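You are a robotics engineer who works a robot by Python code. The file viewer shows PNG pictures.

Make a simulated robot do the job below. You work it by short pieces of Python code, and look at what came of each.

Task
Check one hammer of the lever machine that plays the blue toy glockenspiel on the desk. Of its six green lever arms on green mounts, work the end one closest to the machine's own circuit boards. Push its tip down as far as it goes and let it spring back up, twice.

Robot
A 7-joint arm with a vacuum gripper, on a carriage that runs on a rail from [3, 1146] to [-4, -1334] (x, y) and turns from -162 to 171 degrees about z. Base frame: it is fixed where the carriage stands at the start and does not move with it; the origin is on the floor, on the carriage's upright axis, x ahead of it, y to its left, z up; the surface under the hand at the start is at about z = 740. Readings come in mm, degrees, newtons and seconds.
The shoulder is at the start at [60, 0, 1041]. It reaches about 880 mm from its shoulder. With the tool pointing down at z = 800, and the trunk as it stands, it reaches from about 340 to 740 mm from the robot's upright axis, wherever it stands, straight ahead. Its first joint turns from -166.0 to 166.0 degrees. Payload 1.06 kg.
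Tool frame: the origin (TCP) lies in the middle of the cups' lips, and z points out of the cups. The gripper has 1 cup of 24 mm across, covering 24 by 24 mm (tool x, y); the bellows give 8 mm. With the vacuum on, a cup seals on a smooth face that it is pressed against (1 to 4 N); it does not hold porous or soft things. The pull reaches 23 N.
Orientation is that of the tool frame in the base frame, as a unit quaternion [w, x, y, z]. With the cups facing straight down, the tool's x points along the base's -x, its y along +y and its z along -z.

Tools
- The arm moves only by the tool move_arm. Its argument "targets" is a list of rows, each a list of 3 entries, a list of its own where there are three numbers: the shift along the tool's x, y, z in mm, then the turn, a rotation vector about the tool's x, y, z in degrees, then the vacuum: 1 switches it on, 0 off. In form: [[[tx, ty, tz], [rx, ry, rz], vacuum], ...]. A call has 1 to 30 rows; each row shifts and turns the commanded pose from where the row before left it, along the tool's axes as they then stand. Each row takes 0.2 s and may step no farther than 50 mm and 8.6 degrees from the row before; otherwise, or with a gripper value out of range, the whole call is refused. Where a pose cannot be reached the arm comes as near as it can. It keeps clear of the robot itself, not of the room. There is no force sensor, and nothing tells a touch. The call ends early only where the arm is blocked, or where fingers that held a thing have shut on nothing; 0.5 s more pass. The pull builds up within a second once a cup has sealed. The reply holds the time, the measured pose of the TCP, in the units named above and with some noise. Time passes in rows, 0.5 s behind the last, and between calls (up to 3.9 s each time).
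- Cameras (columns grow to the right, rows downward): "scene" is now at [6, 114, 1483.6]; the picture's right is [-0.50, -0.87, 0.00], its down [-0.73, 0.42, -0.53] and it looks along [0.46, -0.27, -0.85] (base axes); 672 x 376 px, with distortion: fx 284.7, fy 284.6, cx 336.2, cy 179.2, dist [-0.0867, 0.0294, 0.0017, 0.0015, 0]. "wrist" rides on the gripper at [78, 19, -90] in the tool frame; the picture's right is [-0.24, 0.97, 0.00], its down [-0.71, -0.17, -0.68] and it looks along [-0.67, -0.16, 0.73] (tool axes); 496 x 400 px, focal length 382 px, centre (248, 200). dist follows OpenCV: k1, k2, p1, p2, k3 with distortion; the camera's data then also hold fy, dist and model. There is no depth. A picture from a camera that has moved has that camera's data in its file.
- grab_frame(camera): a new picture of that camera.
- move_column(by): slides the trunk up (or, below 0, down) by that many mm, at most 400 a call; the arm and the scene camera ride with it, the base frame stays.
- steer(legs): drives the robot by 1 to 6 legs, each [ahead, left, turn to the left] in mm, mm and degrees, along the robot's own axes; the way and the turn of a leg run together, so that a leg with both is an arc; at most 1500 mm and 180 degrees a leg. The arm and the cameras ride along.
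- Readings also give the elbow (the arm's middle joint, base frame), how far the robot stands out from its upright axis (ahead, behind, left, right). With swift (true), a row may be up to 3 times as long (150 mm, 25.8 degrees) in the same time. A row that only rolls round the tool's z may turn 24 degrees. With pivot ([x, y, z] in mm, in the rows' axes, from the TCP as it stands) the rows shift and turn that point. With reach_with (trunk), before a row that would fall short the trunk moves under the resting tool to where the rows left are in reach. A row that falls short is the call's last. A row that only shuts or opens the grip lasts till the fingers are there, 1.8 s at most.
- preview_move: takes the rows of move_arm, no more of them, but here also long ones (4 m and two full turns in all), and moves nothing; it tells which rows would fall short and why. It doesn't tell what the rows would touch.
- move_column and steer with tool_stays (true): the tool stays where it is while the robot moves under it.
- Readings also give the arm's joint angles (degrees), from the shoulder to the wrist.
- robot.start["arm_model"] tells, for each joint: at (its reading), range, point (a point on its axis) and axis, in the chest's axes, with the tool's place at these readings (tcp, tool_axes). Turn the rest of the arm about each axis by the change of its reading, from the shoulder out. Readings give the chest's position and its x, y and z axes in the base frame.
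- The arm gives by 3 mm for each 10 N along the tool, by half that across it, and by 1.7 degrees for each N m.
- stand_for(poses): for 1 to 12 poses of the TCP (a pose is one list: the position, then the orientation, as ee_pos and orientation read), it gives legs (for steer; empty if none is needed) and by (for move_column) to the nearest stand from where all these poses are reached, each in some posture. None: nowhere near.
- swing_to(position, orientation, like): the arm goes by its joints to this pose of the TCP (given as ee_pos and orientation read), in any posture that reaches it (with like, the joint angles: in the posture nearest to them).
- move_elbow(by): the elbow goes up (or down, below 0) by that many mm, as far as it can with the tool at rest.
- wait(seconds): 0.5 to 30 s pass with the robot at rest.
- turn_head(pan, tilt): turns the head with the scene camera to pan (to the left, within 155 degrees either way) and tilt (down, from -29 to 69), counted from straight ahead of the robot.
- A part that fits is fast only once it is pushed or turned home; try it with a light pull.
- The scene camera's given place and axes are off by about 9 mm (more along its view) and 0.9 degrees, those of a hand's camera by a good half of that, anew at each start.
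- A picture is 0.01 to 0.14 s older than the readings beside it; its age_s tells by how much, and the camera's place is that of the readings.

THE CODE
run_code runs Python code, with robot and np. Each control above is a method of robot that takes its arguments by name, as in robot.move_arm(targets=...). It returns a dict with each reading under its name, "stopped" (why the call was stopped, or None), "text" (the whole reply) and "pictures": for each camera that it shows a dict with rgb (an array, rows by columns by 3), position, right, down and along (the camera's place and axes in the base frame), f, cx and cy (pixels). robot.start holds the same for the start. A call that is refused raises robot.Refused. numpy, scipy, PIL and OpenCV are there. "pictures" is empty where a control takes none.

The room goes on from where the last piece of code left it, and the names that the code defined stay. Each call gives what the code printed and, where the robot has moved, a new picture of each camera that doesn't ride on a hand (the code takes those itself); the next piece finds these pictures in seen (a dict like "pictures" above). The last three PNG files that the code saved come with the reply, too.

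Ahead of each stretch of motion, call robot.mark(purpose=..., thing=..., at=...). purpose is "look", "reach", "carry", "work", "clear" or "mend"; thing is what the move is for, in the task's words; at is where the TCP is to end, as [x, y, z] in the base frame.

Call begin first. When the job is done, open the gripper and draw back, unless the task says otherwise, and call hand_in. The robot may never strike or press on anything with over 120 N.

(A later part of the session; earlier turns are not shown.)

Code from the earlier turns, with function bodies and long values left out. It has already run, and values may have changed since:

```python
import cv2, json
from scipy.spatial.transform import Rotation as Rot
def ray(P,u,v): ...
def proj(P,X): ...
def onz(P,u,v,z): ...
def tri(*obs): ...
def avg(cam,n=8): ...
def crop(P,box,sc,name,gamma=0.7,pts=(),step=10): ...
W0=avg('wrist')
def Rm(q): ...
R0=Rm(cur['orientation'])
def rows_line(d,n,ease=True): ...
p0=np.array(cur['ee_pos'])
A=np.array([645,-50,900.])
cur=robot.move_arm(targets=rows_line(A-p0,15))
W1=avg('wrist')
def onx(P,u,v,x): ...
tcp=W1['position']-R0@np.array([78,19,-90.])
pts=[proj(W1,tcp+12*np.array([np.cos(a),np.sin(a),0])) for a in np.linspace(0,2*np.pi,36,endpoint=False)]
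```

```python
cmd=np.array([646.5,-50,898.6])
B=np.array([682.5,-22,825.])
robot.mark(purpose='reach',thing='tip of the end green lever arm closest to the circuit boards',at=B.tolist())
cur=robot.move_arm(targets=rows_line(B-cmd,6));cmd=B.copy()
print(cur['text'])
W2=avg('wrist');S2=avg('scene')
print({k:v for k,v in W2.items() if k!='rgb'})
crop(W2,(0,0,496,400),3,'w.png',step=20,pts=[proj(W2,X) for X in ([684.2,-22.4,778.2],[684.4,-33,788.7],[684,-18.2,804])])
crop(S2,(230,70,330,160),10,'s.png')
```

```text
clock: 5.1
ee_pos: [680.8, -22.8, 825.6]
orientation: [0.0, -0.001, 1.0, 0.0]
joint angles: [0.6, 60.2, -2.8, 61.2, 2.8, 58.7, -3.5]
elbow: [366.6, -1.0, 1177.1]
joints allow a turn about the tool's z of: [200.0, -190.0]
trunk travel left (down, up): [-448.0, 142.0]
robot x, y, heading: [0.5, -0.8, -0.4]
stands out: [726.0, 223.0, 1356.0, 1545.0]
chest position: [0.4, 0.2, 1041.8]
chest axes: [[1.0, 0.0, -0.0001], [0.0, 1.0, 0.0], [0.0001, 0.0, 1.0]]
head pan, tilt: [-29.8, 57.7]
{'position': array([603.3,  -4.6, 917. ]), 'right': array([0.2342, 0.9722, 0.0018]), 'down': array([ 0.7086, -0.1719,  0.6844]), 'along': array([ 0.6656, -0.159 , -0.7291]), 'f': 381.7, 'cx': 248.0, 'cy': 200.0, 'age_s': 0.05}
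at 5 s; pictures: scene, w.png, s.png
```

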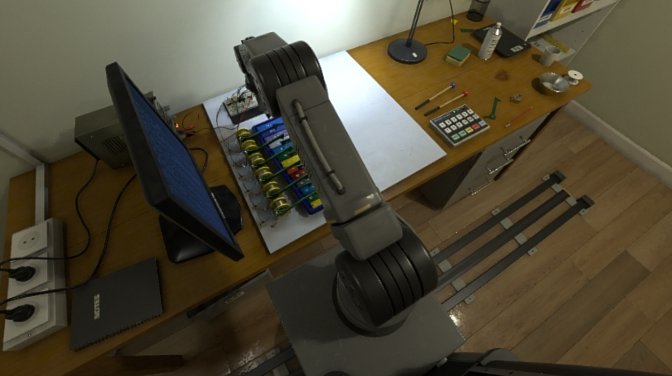

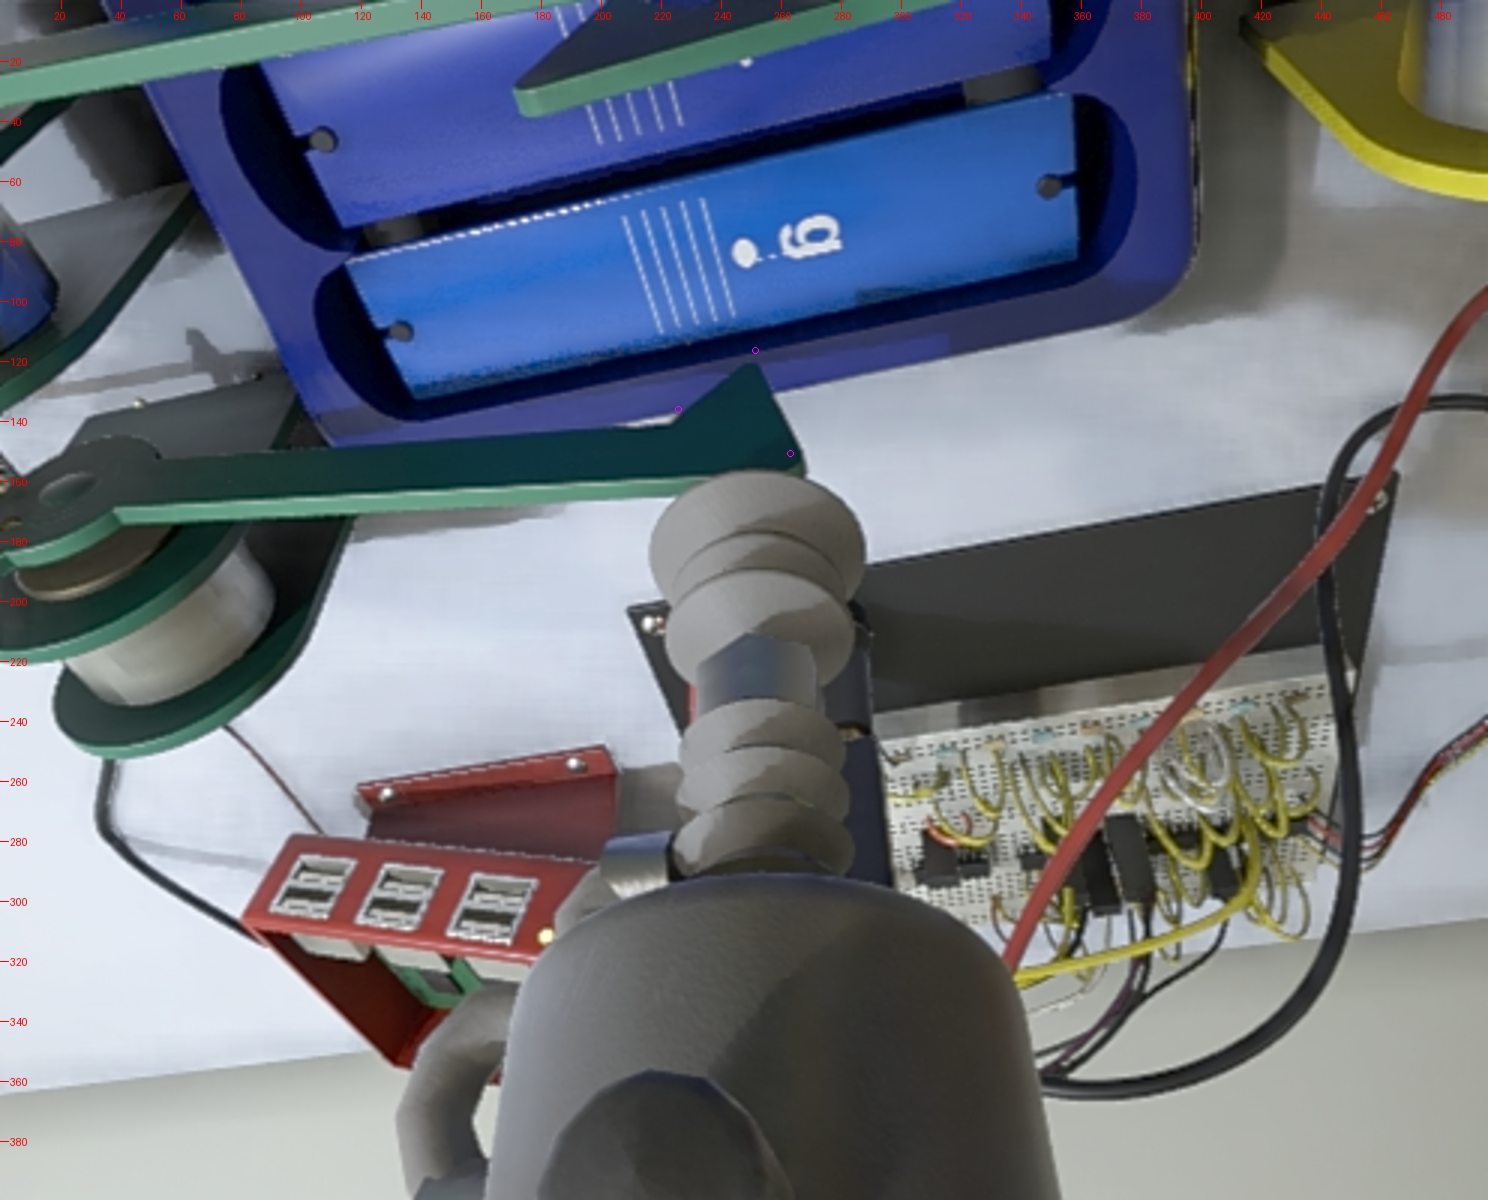

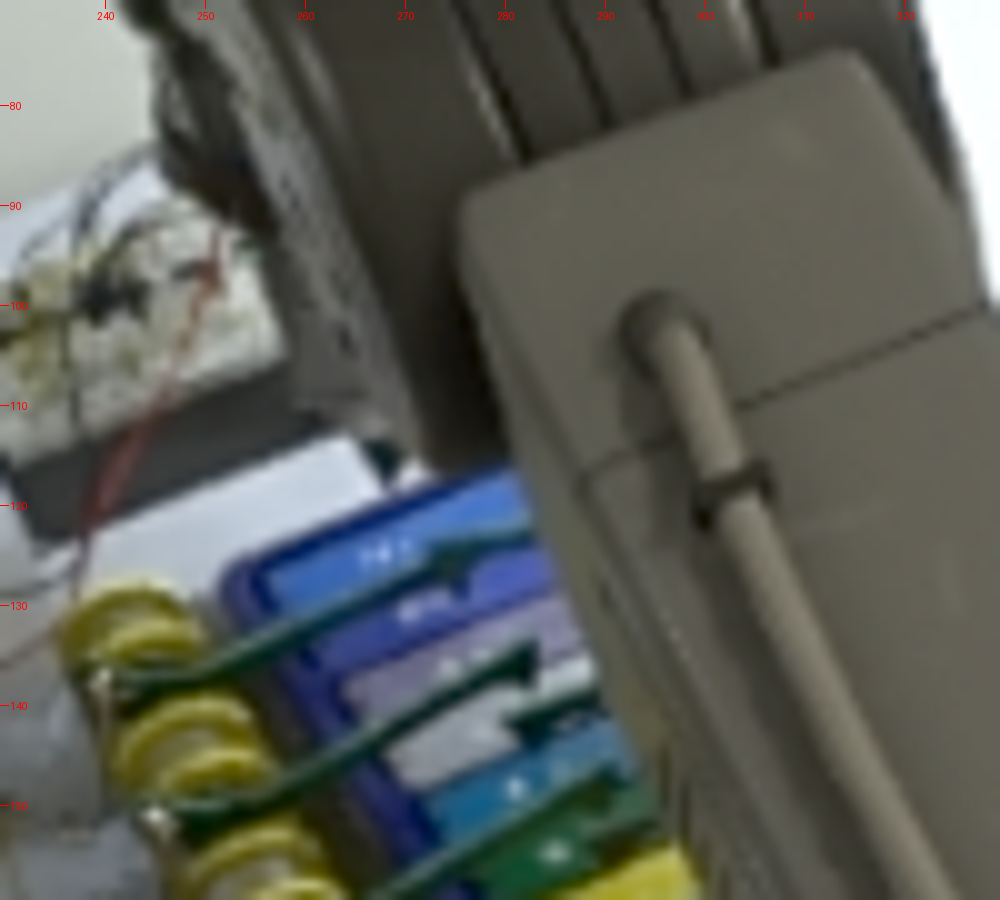

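```python
crop(W2,(190,90,300,175),12,'a.png')
crop(W2,(0,30,160,200),8,'b.png')
crop(W1,(190,20,400,125),7,'c.png')
```

```text
at 5 s; pictures: a.png, b.png, c.png
```

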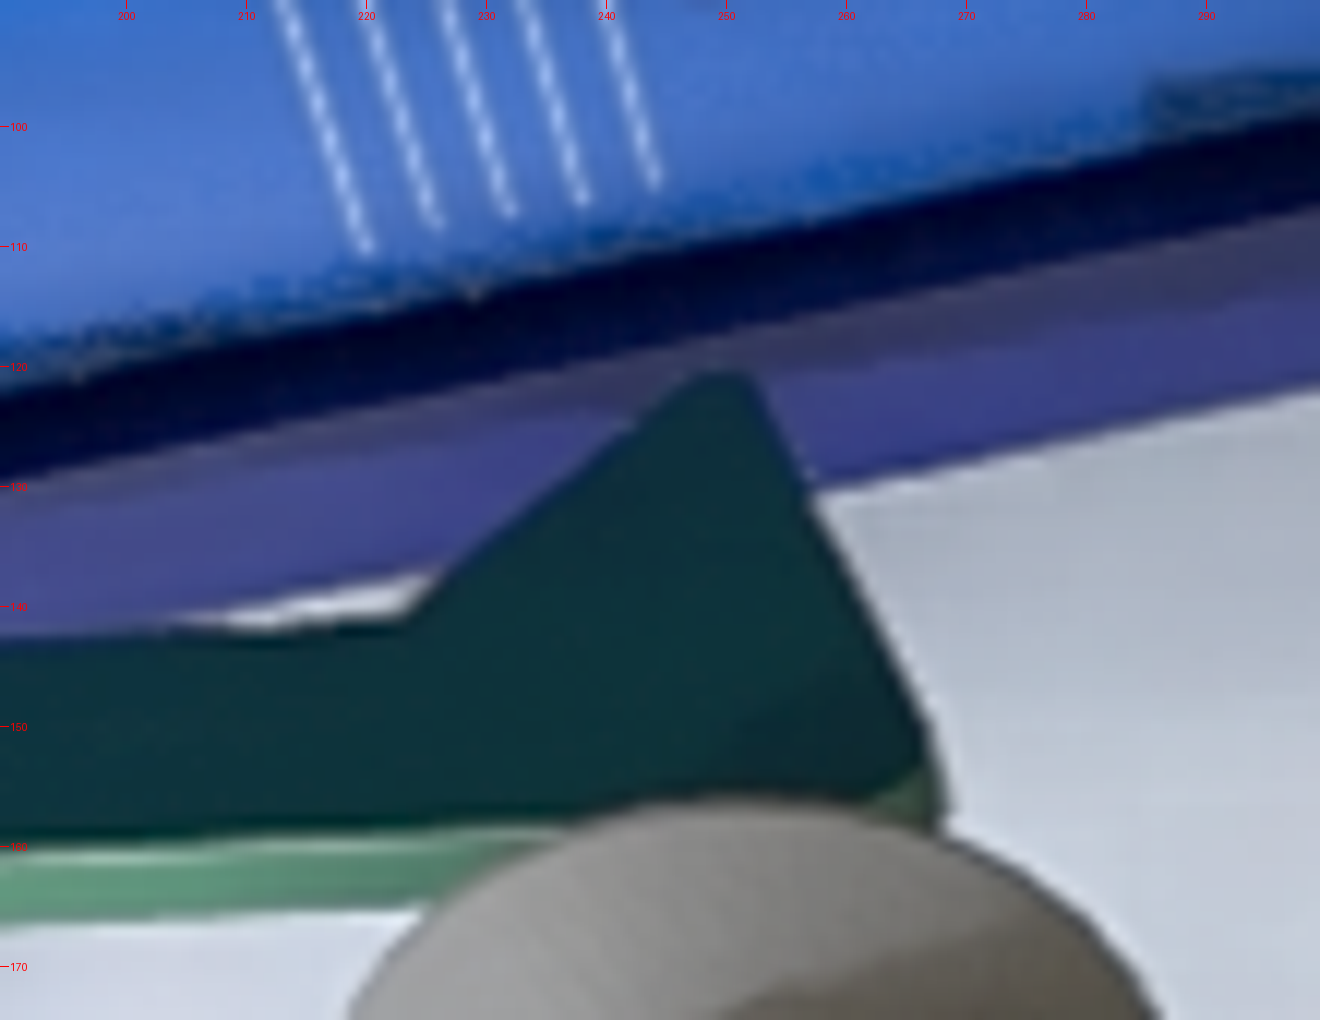

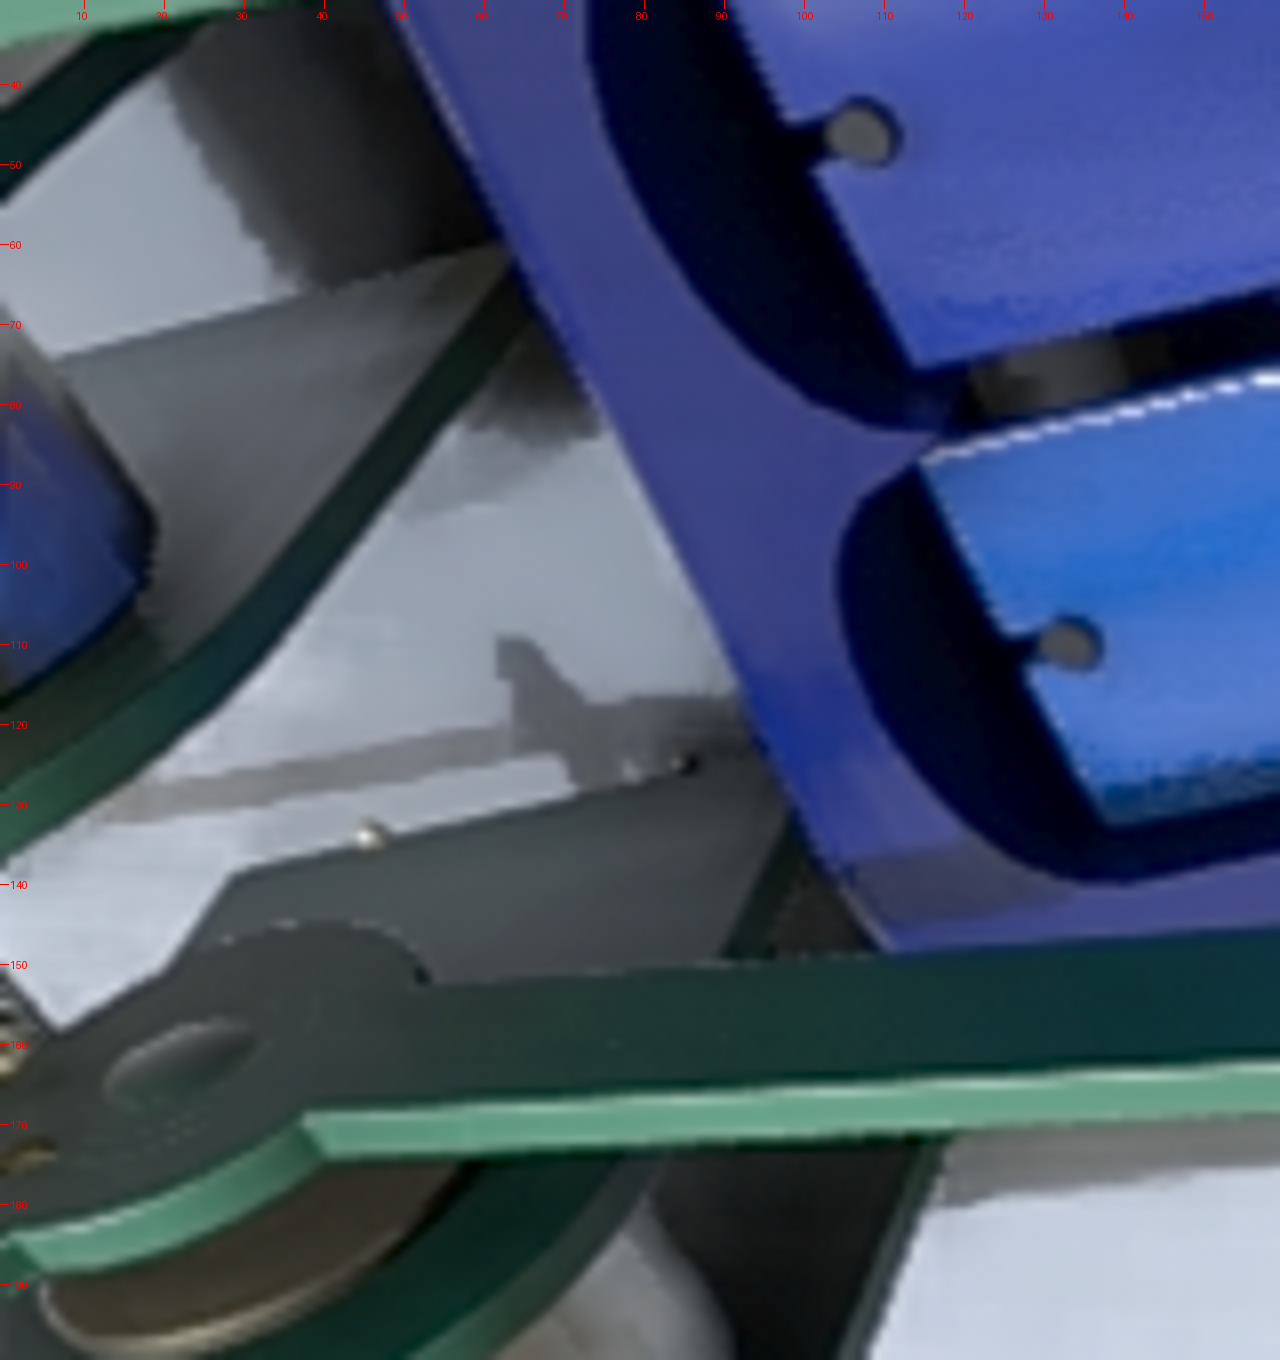

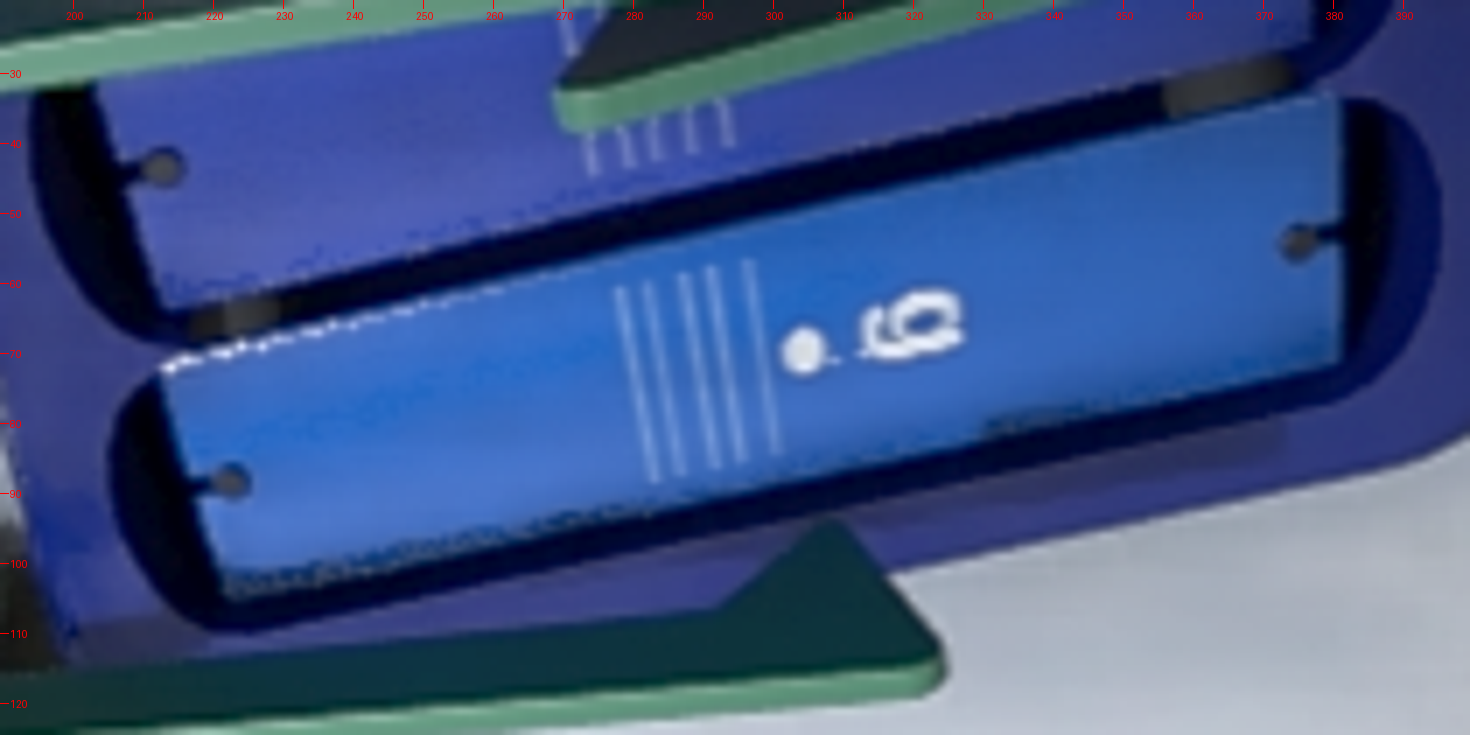

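```python
from scipy.optimize import least_squares
obs={
'pt':[(487.2,220.5),(308,93.3),(249.7,120.2)],
'notch':[(482.5,227.2),(292,106.3),(223,141)],
'root':[(419,232.2),(158.5,128.5),(37.2,168.5)],
'barFR':[(440.3,219.7),(222,105.3),(137.3,133)],
'pin':[(444.5,214),(222.3,88.3),(133,110)],
'pin2':[None,(212.5,43.4),(107,46.3)],
'pinL':[None,(375,54.2),(349.3,61.5)],
'dot':[None,(304.2,69.6),(247.8,84)],
'barNR':[None,(212,72),(114.3,87)],
'pivot':[None,(144,125),(22,162.5)],
'pi':[(379.5,278),(157,247),(80,305.5)],
'screw':[(389,261),(190,217.5),(128.7,264.3)],
'tipc':[None,(323.3,112.6),(266.3,153)],
'black':[(437,237),None,(208,201.5)],
'nbr':[None,(268.5,32),(171,29.5)],
}
Ws=[W0,W1,W2];names=list(obs)
X0=np.array([tri(*[(Ws[i],*o) for i,o in enumerate(obs[n]) if o])[0] for n in names])
ee=[np.array(e) for e in ([302.7,-276.2,1063.4],[647.7,-49.0,899.1],[680.8,-22.8,825.6])]
off=R0@np.array([78,19,-90.])
def cams(p):
    out=[]
    for i,W in enumerate(Ws):
        R=Rot.from_rotvec(np.radians(p[:3]+p[3+6*i:6+6*i])).as_matrix()
        Q=dict(W);Q['position']=W['position']+p[6+6*i:9+6*i]
        for k in('right','down','along'):Q[k]=R@W[k]
        out.append(Q)
    return out
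def res(p):
    C=cams(p);X=p[21:].reshape(-1,3);r=[p[:3]/0.5]
    for i in range(3): r+= [p[3+6*i:6+6*i]/0.12,p[6+6*i:9+6*i]/0.8,(C[i]['position']-off-ee[i])/0.9]
    r.append((C[2]['position']-C[1]['position']-np.array([36,28,-73.6]))/0.9)
    r.append((C[1]['position']-C[0]['position']-(A-p0))/1.0)
    for n,x in zip(names,X):
        for i,o in enumerate(obs[n]):
            if o: r.append((proj(C[i],x)-np.array(o)-0.5)/0.4)
    return np.concatenate(r)
sol=least_squares(res,np.r_[np.zeros(21),X0.ravel()])
print(sol.cost,sol.x[:21].round(2));C=cams(sol.x)
XX=dict(zip(names,sol.x[21:].reshape(-1,3)))
for n in names:print(n,XX[n].round(1))
# cup lip centre in the same frame
edge=[(215.7,183.5),(288.2,183),(252,156.2),(223.7,200.5),(281,200),(274.5,161.5),(225,164.2)]
def rc(c): return [np.linalg.norm(onz(C[2],u+.5,v+.5,c[2])[:2]-c[:2])-12 for u,v in edge]
s2=least_squares(rc,[684,-22,821.]);print('cup',s2.x.round(1),np.round(s2.fun,2),'nominal',(C[2]['position']-off).round(1))
xl=XX['pt'][0]
print('top',onx(C[1],320.5,114.7,xl),onx(C[2],230.5,158.7,xl))
```

```text
10.120888963092169 [ 0.22 -0.3   0.17  0.   -0.02  0.03 -0.15 -0.13  0.6   0.01 -0.    0.01
 -0.18  0.28  0.67  0.01  0.   -0.03  0.1   0.62 -0.96]
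pt [682.1 -21.  785.7]
notch [682.1 -31.4 796.2]
root [ 681.9 -113.4  788.9]
barFR [688.4 -75.7 766. ]
pin [676.1 -71.9 767.3]
pin2 [648.1 -69.8 766.9]
pinL [677.6  22.  764.8]
dot [676.8 -20.3 765.9]
barNR [664.7 -75.3 766.3]
pivot [ 681.9 -124.4  781.3]
pi [ 800.2 -166.1  777.5]
screw [ 805.7 -141.4  743.2]
tipc [683.4 -15.5 807.2]
black [759.5 -65.6 742.1]
nbr [640.2 -36.4 792.9]
cup [684.8 -21.2 821.2] [-0.05 -0.06 -0.15 -0.11  0.13 -0.01  0.25] nominal [681.4 -22.8 826. ]
top [682.1 -17.6 810.1] [682.1 -28.4 807.9]
at 5 s; pictures: none, as the robot has not moved
```

```python
D=cmd+[0,0,-33]
robot.mark(purpose='work',thing='tip of the end green lever arm: first push down',at=D.tolist())
cur=robot.move_arm(targets=rows_line(D-cmd,7));cmd=D.copy()
print(cur['text'])
W3=avg('wrist');print(W3['position'])
def camat(dz):
    Q=dict(C[2]);Q['position']=C[2]['position']+[0,0,dz];return Q
def lev(X,a):
    return XX['pivot']+Rot.from_rotvec([-np.radians(a),0,0]).apply(X-XX['pivot'])
Q=camat(-33)
for a in (0,6,8,10,11,12): print(a,lev(XX['pt'],a).round(1),proj(Q,lev(XX['pt'],a))-.5)
crop(W3,(0,0,496,400),3,'w.png',step=20,pts=[proj(Q,XX[n])-.5 for n in ('dot','pin','pinL','barFR','screw','pi')])
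crop(W3,(180,80,310,250),8,'a.png')
```

```text
clock: 6.9
ee_pos: [682.6, -22.5, 792.8]
orientation: [0.0, -0.001, 1.0, 0.0]
joint angles: [0.7, 63.9, -2.6, 59.9, 2.9, 56.2, -3.4]
elbow: [373.7, -5.9, 1152.8]
joints allow a turn about the tool's z of: [200.0, -190.0]
trunk travel left (down, up): [-448.0, 142.0]
robot x, y, heading: [0.5, -0.8, -0.4]
stands out: [728.0, 223.0, 1356.0, 1545.0]
chest position: [0.0, 0.2, 1041.8]
chest axes: [[1.0, 0.0, 0.0003], [0.0, 1.0, 0.0], [-0.0003, 0.0, 1.0]]
head pan, tilt: [-29.8, 57.7]
[604.5  -2.4 883.3]
0 [682.1 -21.  785.7] [250.70182453 173.8422653 ]
6 [682.1 -21.1 774.9] [249.99703401 154.17830966]
8 [682.1 -21.4 771.2] [249.09481926 148.28121723]
10 [682.1 -21.8 767.7] [247.8925358  142.69642302]
11 [682.1 -22.  765.9] [247.18471617 140.0180216 ]
12 [682.1 -22.3 764.1] [246.40876853 137.41395893]
at 7 s; pictures: scene, w.png, a.png
```

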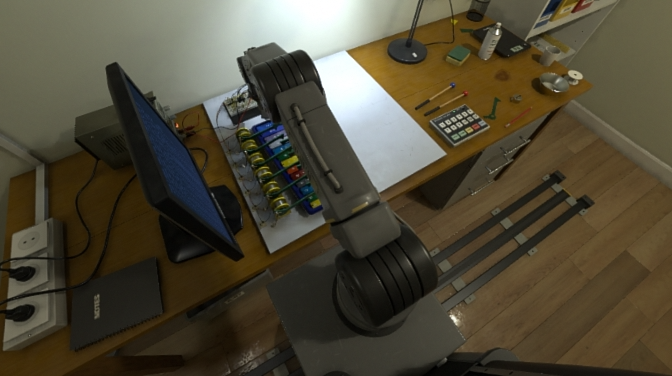

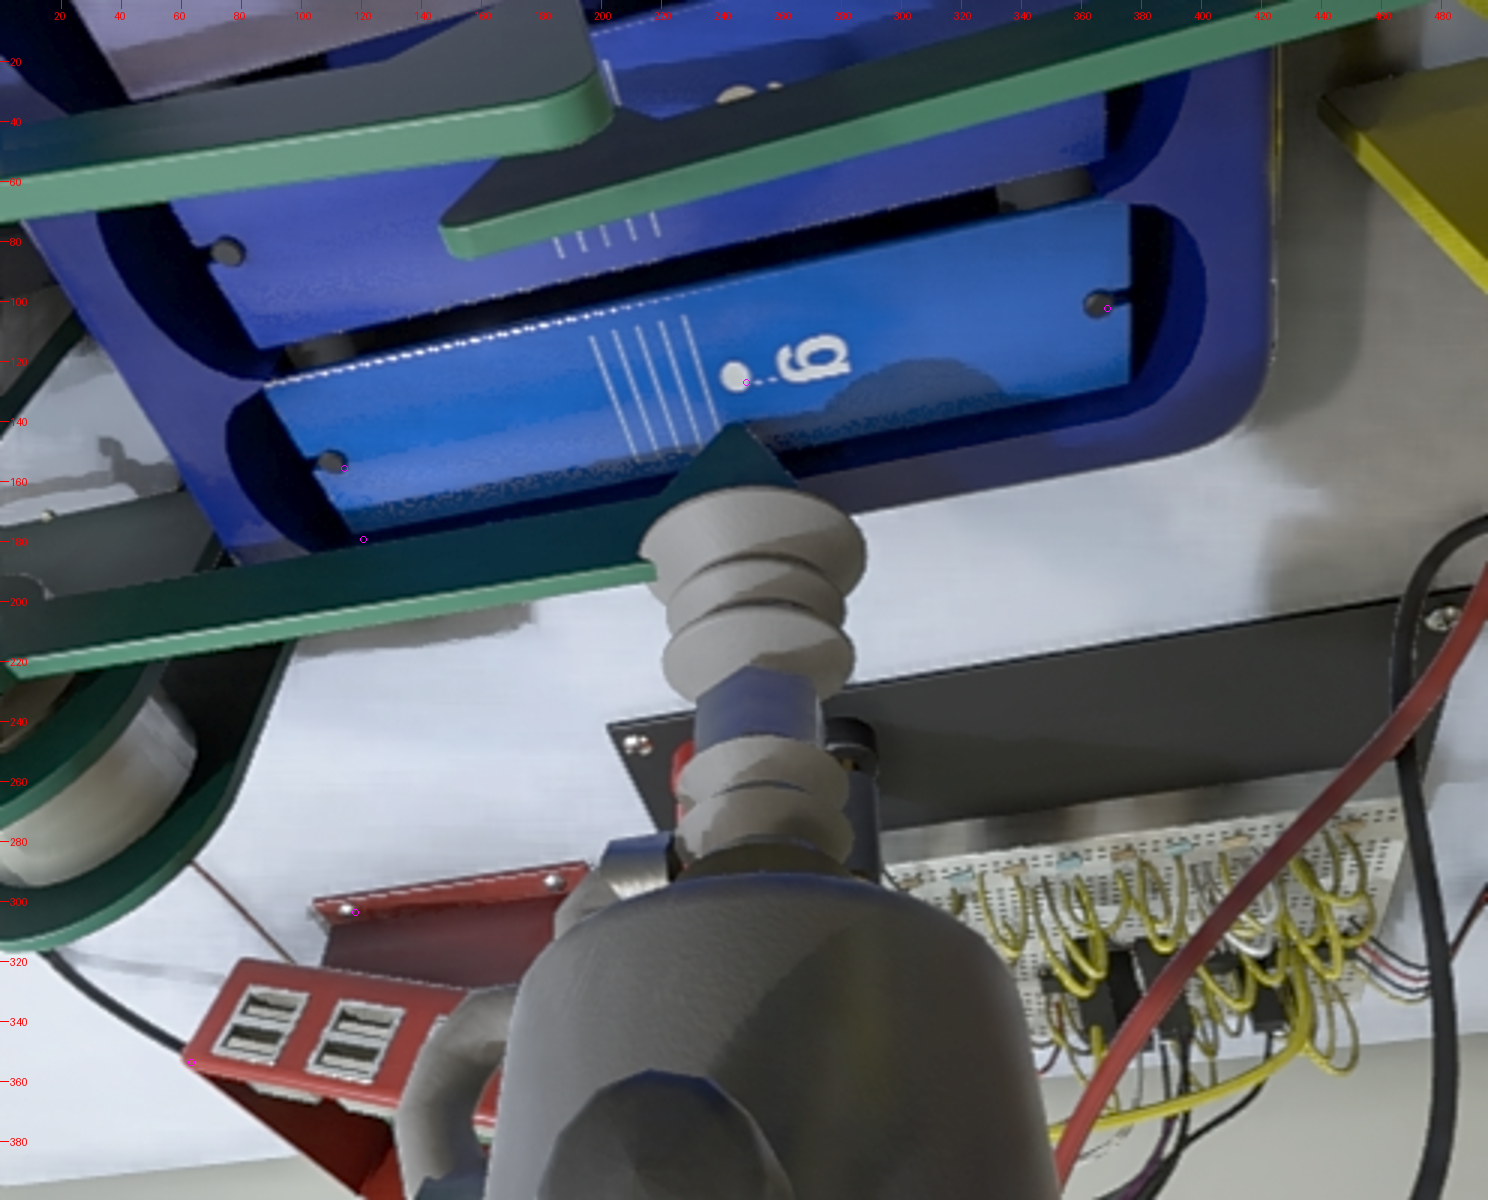

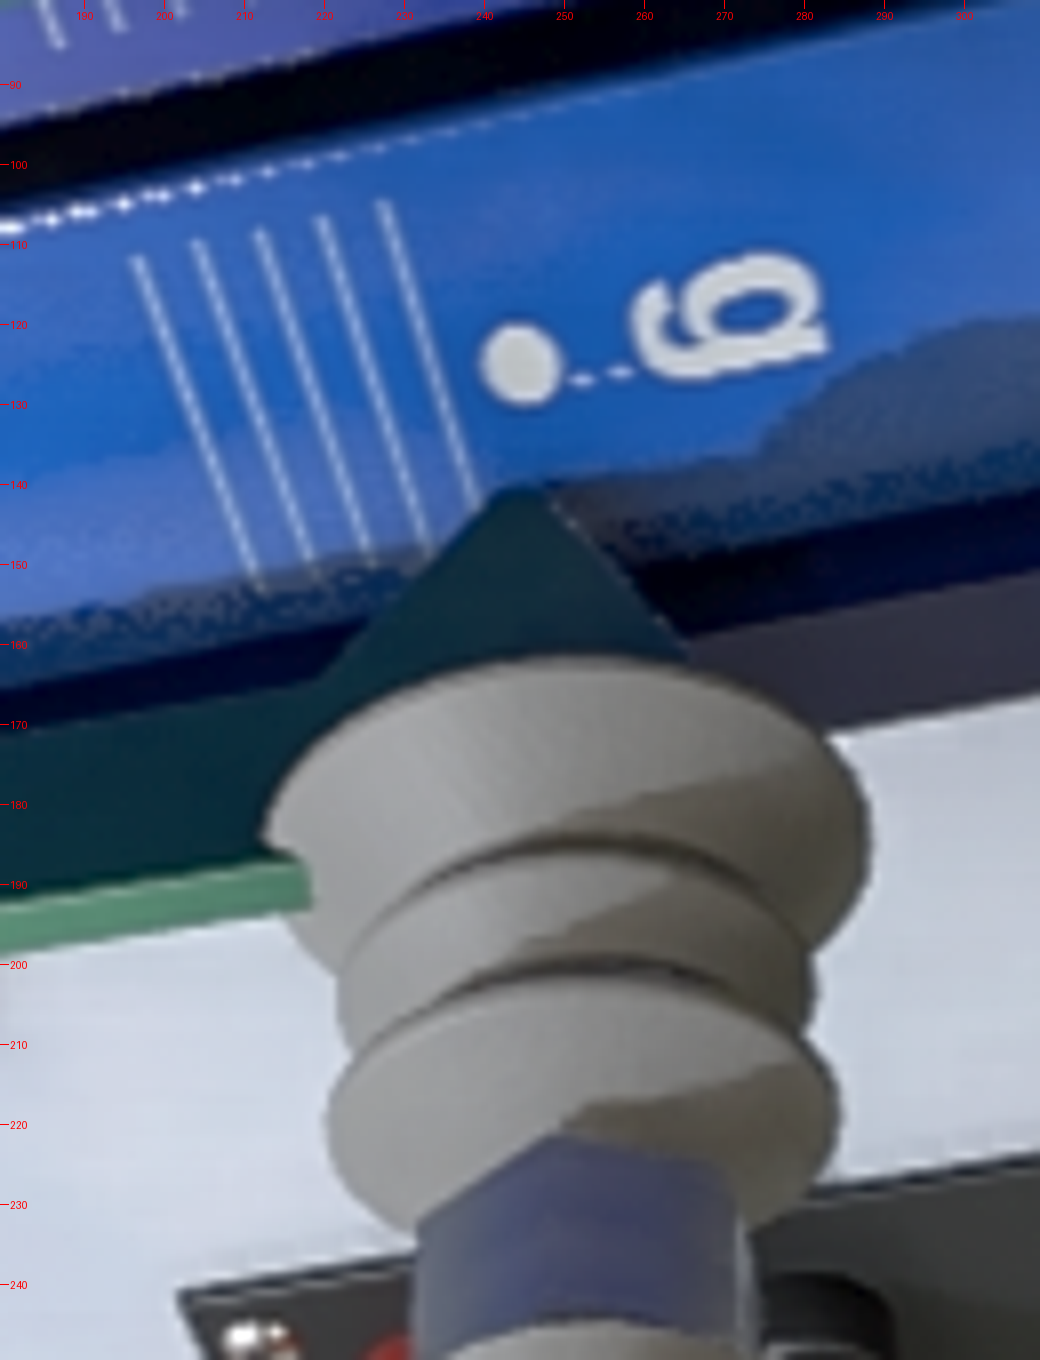

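```python
D=cmd+[0,0,-2]
robot.mark(purpose='work',thing='tip of the end green lever arm: first push, to its stop',at=D.tolist())
cur=robot.move_arm(targets=rows_line(D-cmd,1));cmd=D.copy()
print(cur['text'])
W4=avg('wrist');print(W4['position'])
crop(W4,(180,80,310,250),8,'a.png')
def shift(Pa,Pb,box):
    a=cv2.cvtColor(Pa['rgb'],cv2.COLOR_RGB2GRAY).astype(np.float32);b=cv2.cvtColor(Pb['rgb'],cv2.COLOR_RGB2GRAY).astype(np.float32)
    k=8;m=12;x0,y0,x1,y1=box
    T=cv2.resize(a[y0:y1,x0:x1],None,fx=k,fy=k,interpolation=cv2.INTER_CUBIC);I=cv2.resize(b[y0-m:y1+m,x0-m:x1+m],None,fx=k,fy=k,interpolation=cv2.INTER_CUBIC)
    r=cv2.matchTemplate(I,T,cv2.TM_CCOEFF_NORMED);_,s,_,l=cv2.minMaxLoc(r);return l[0]/k-m,l[1]/k-m,round(s,3)
for n,b in dict(dot=(235,108,290,133),point=(236,136,258,156),pin=(100,145,120,162),hexn=(228,215,275,240)).items():print(n,shift(W3,W4,b))
```

```text
clock: 7.3
ee_pos: [683.1, -21.9, 791.2]
orientation: [0.0, -0.002, 1.0, 0.0]
joint angles: [0.6, 64.1, -2.6, 59.8, 2.8, 56.2, -3.4]
elbow: [373.6, -5.3, 1154.3]
joints allow a turn about the tool's z of: [200.0, -190.0]
trunk travel left (down, up): [-448.0, 142.0]
robot x, y, heading: [0.5, -0.8, -0.4]
stands out: [728.0, 223.0, 1356.0, 1545.0]
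chest position: [0.1, 0.2, 1041.8]
chest axes: [[1.0, 0.0, 0.0002], [0.0, 1.0, 0.0], [-0.0002, 0.0, 1.0]]
head pan, tilt: [-29.8, 57.7]
[604.6  -3.  881.8]
dot (-0.75, 1.25, 0.983)
point (-1.0, 1.375, 0.972)
pin (-2.0, 1.5, 0.986)
hexn (0.0, 1.75, 0.986)
at 7 s; pictures: scene, a.png
```

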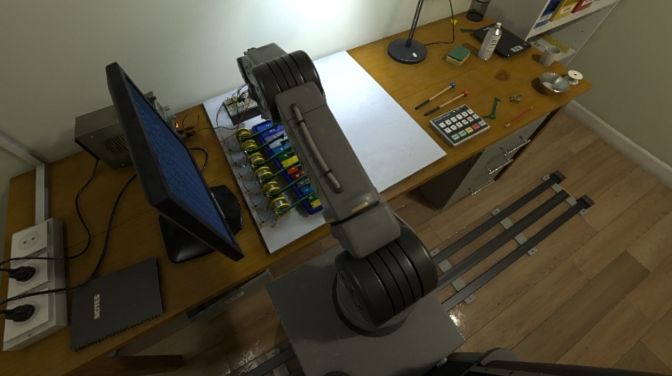

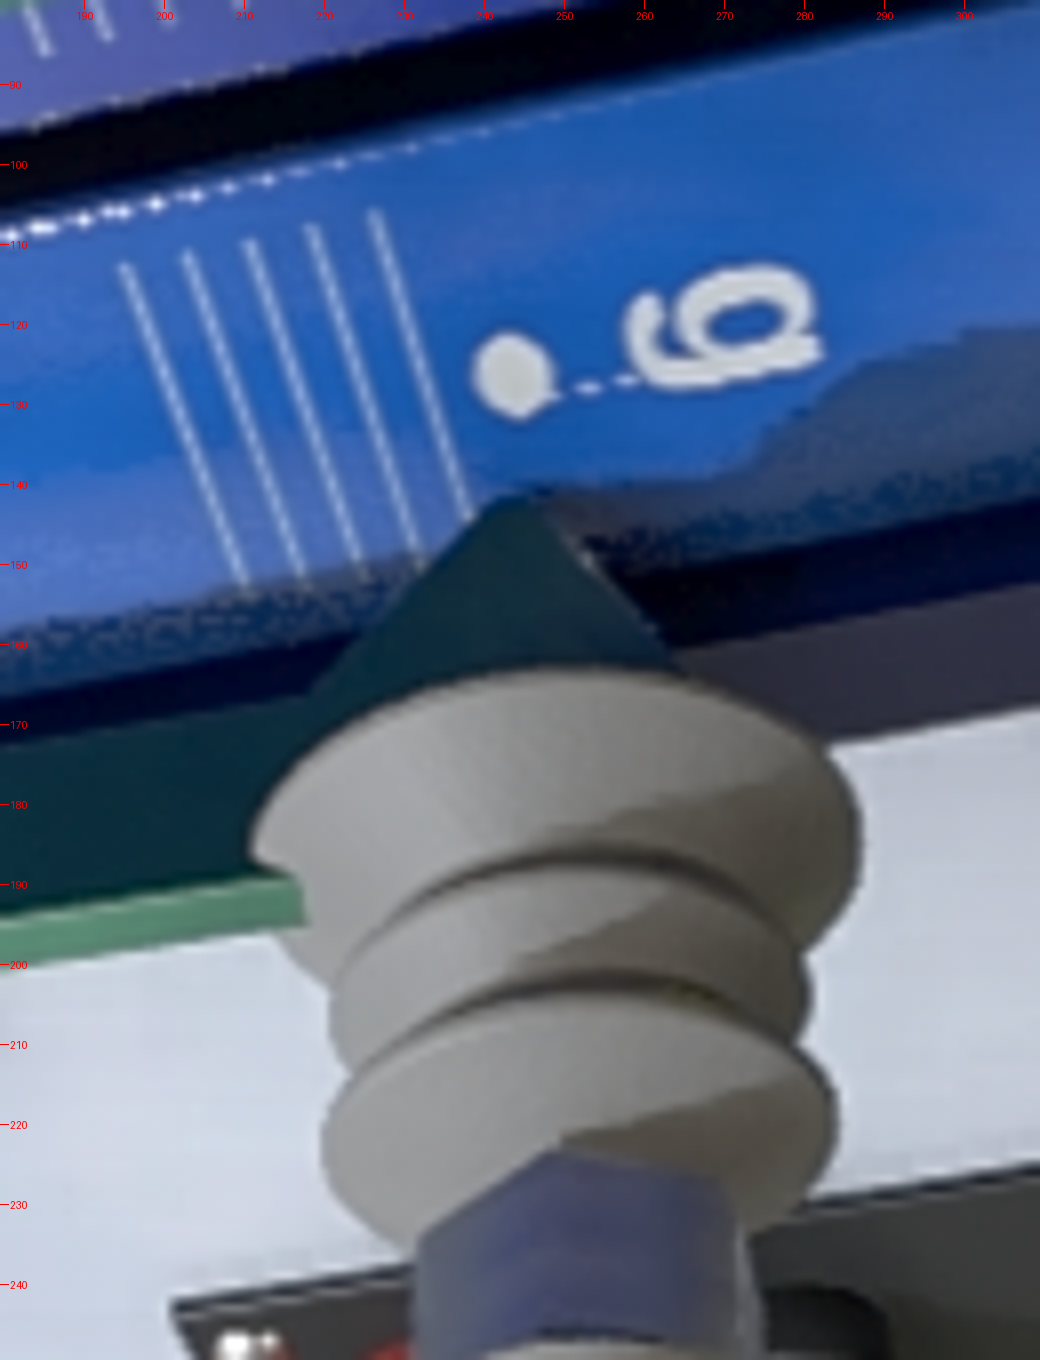

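```python
robot.mark(purpose='work',thing='end green lever arm: let it spring back up, first time',at=B.tolist())
cur=robot.move_arm(targets=rows_line(B-cmd,4));cmd=B.copy()
print(cur['text'])
W5=avg('wrist')
crop(W5,(0,0,496,400),2,'w.png',step=20)
for n,b in dict(dot=(238,68,285,92),point=(232,116,262,142),pin=(122,102,142,118),root=(28,160,60,180)).items():print(n,shift(W2,W5,b))
```

```text
clock: 8.5
ee_pos: [681.6, -23.5, 825.5]
orientation: [0.0, -0.001, 1.0, 0.0]
joint angles: [0.7, 60.4, -2.7, 61.2, 2.7, 58.5, -3.5]
elbow: [367.3, -7.4, 1173.5]
joints allow a turn about the tool's z of: [200.0, -190.0]
trunk travel left (down, up): [-448.0, 142.0]
robot x, y, heading: [0.5, -0.8, -0.4]
stands out: [726.0, 223.0, 1356.0, 1545.0]
chest position: [0.2, 0.2, 1041.8]
chest axes: [[1.0, 0.0001, 0.0001], [-0.0001, 1.0, 0.0], [-0.0001, 0.0, 1.0]]
head pan, tilt: [-29.8, 57.7]
dot (0.875, 1.125, 0.991)
point (-0.5, 8.375, 0.679)
pin (-0.25, 1.25, 0.994)
root (-2.375, 3.0, 0.982)
at 9 s; pictures: scene, w.png
```

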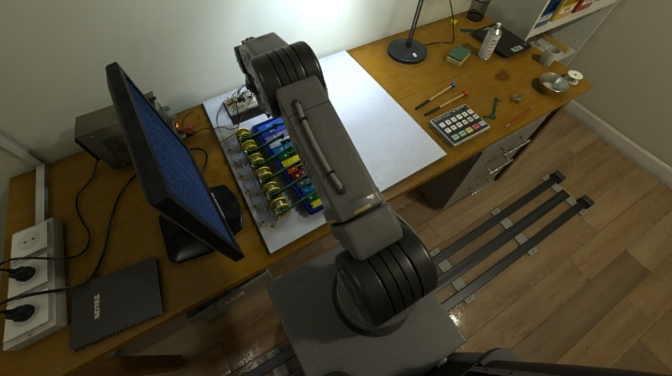

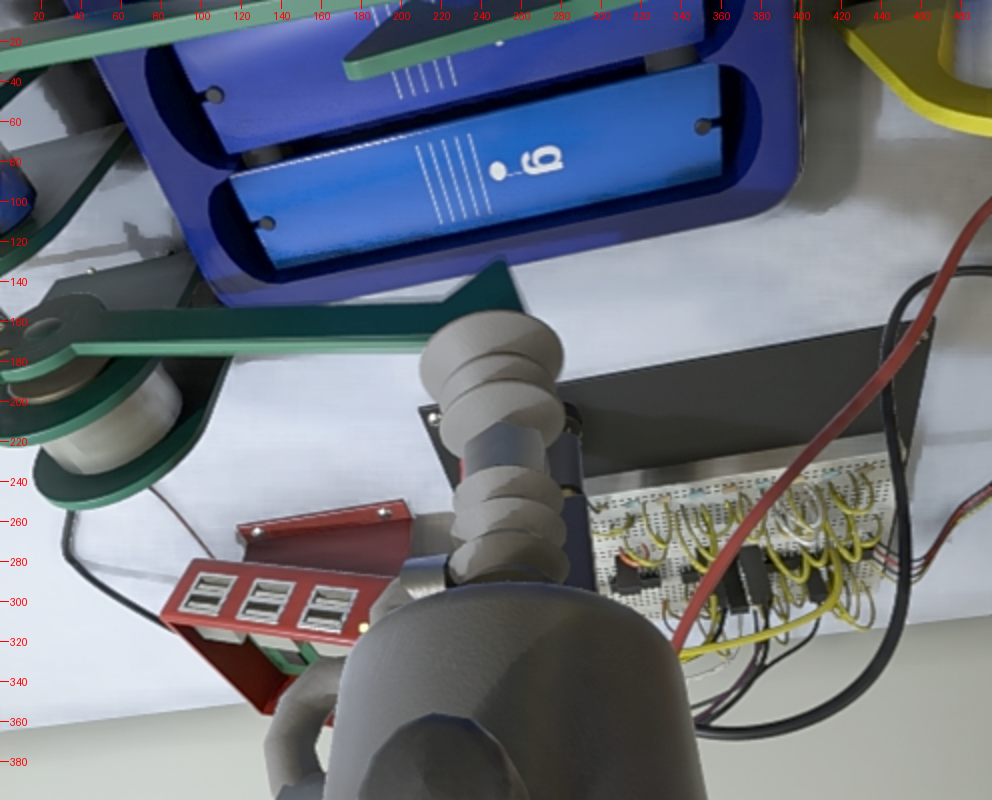

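```python
W6=avg('wrist')
crop(W5,(170,100,320,250),7,'a.png');crop(W6,(170,100,320,250),7,'b.png');crop(W2,(170,100,320,250),7,'c.png')
for n,b in dict(dot=(238,68,285,92),point=(232,116,262,142),pin=(122,102,142,118),root=(28,160,60,180),cup=(225,170,280,215)).items():print(n,shift(W2,W6,b))
```

```text
dot (0.625, 1.0, 0.994)
point (0.625, 1.375, 0.993)
pin (-0.625, 1.25, 0.989)
root (-1.5, 1.875, 0.993)
cup (0.25, 0.0, 0.994)
at 9 s; pictures: a.png, b.png, c.png
```

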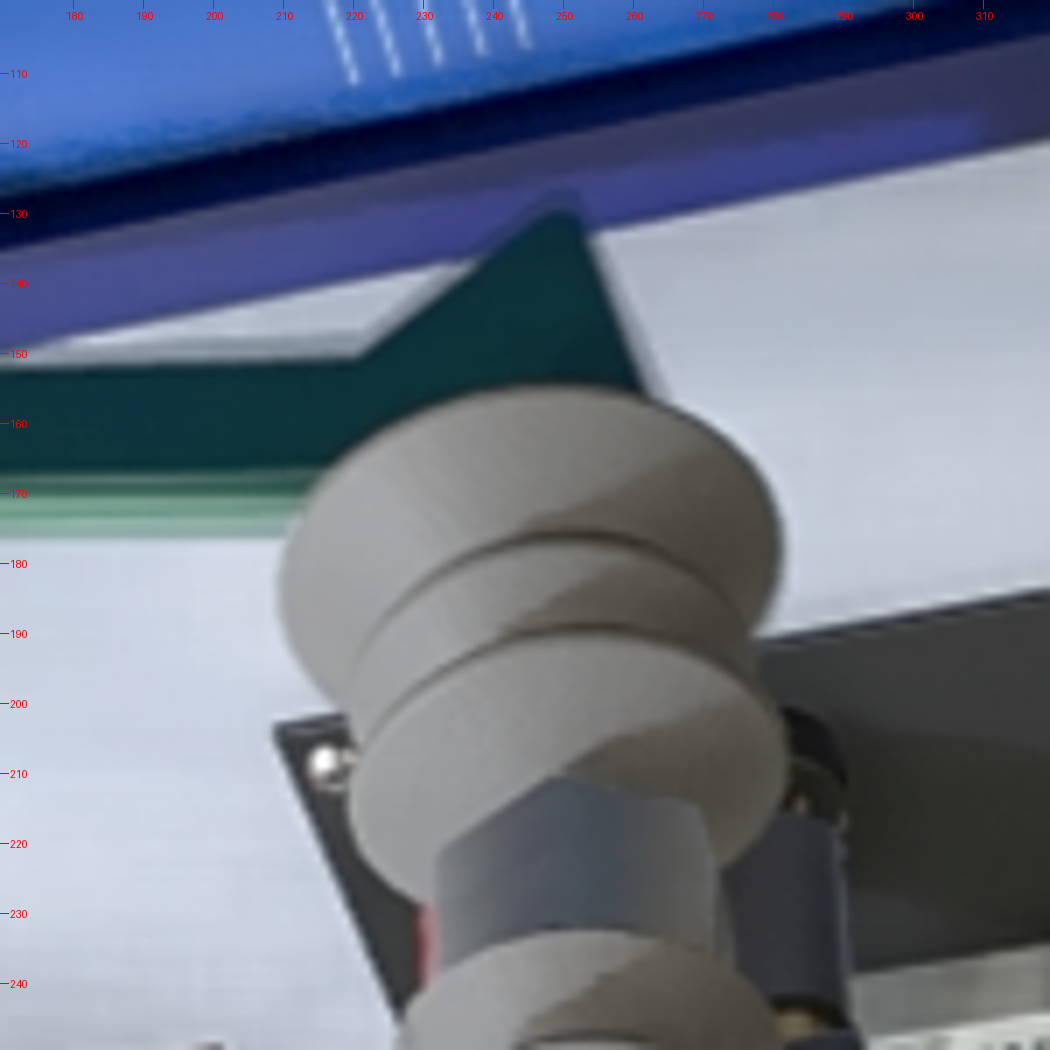

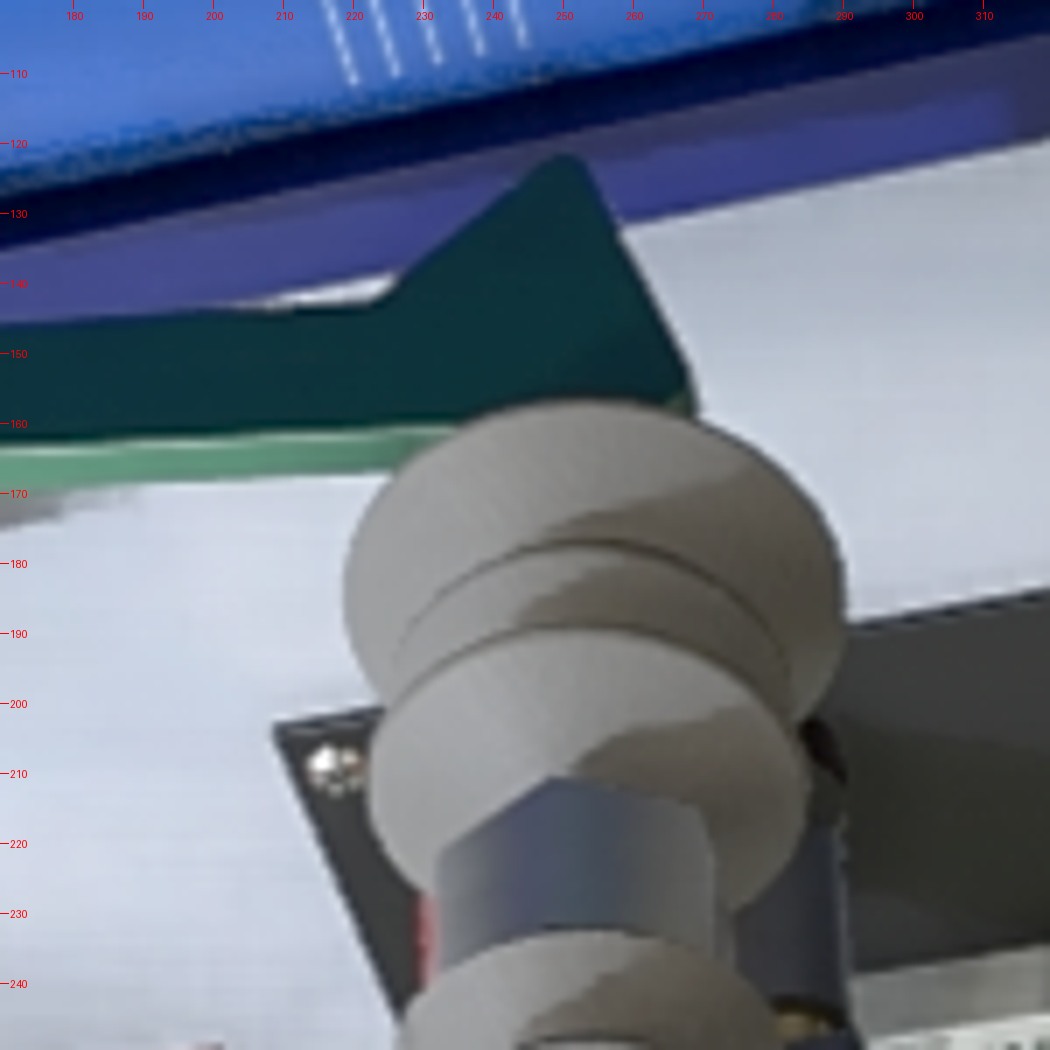

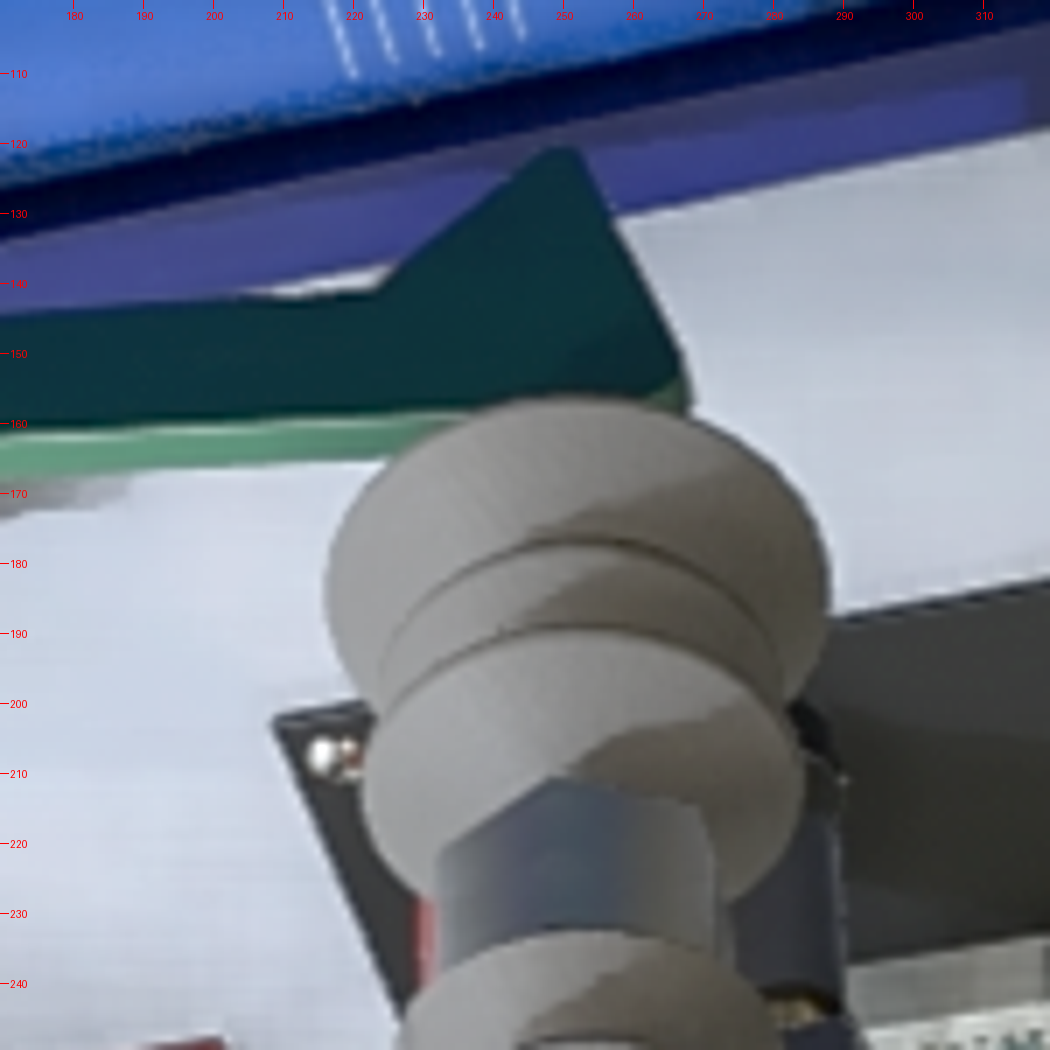

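```python
D=B+[0,0,-34.5]
robot.mark(purpose='work',thing='tip of the end green lever arm: second push down to its stop',at=D.tolist())
cur=robot.move_arm(targets=rows_line(D-cmd,7));cmd=D.copy()
print(cur['text'])
W7=avg('wrist')
crop(W7,(0,0,496,400),2,'w.png',step=20);crop(W7,(180,80,310,250),6,'a.png')
for n,b in dict(dot=(235,108,290,133),point=(236,136,258,156),pin=(100,145,120,162),hexn=(228,215,275,240)).items():print(n,shift(W4,W7,b))
```

```text
clock: 10.5
ee_pos: [683.0, -23.4, 793.2]
orientation: [0.001, -0.001, 1.0, 0.0]
joint angles: [0.8, 63.9, -2.6, 60.1, 2.8, 56.0, -3.5]
elbow: [376.2, -6.0, 1155.0]
joints allow a turn about the tool's z of: [200.0, -190.0]
trunk travel left (down, up): [-448.0, 142.0]
robot x, y, heading: [0.5, -0.8, -0.4]
stands out: [727.0, 223.0, 1356.0, 1545.0]
chest position: [0.2, 0.2, 1041.8]
chest axes: [[1.0, 0.0, 0.0002], [0.0, 1.0, 0.0], [-0.0002, 0.0, 1.0]]
head pan, tilt: [-29.8, 57.7]
dot (4.75, 0.5, 0.981)
point (4.625, 0.375, 0.967)
pin (5.0, 0.5, 0.986)
hexn (0.5, 1.0, 0.986)
at 11 s; pictures: scene, w.png, a.png
```

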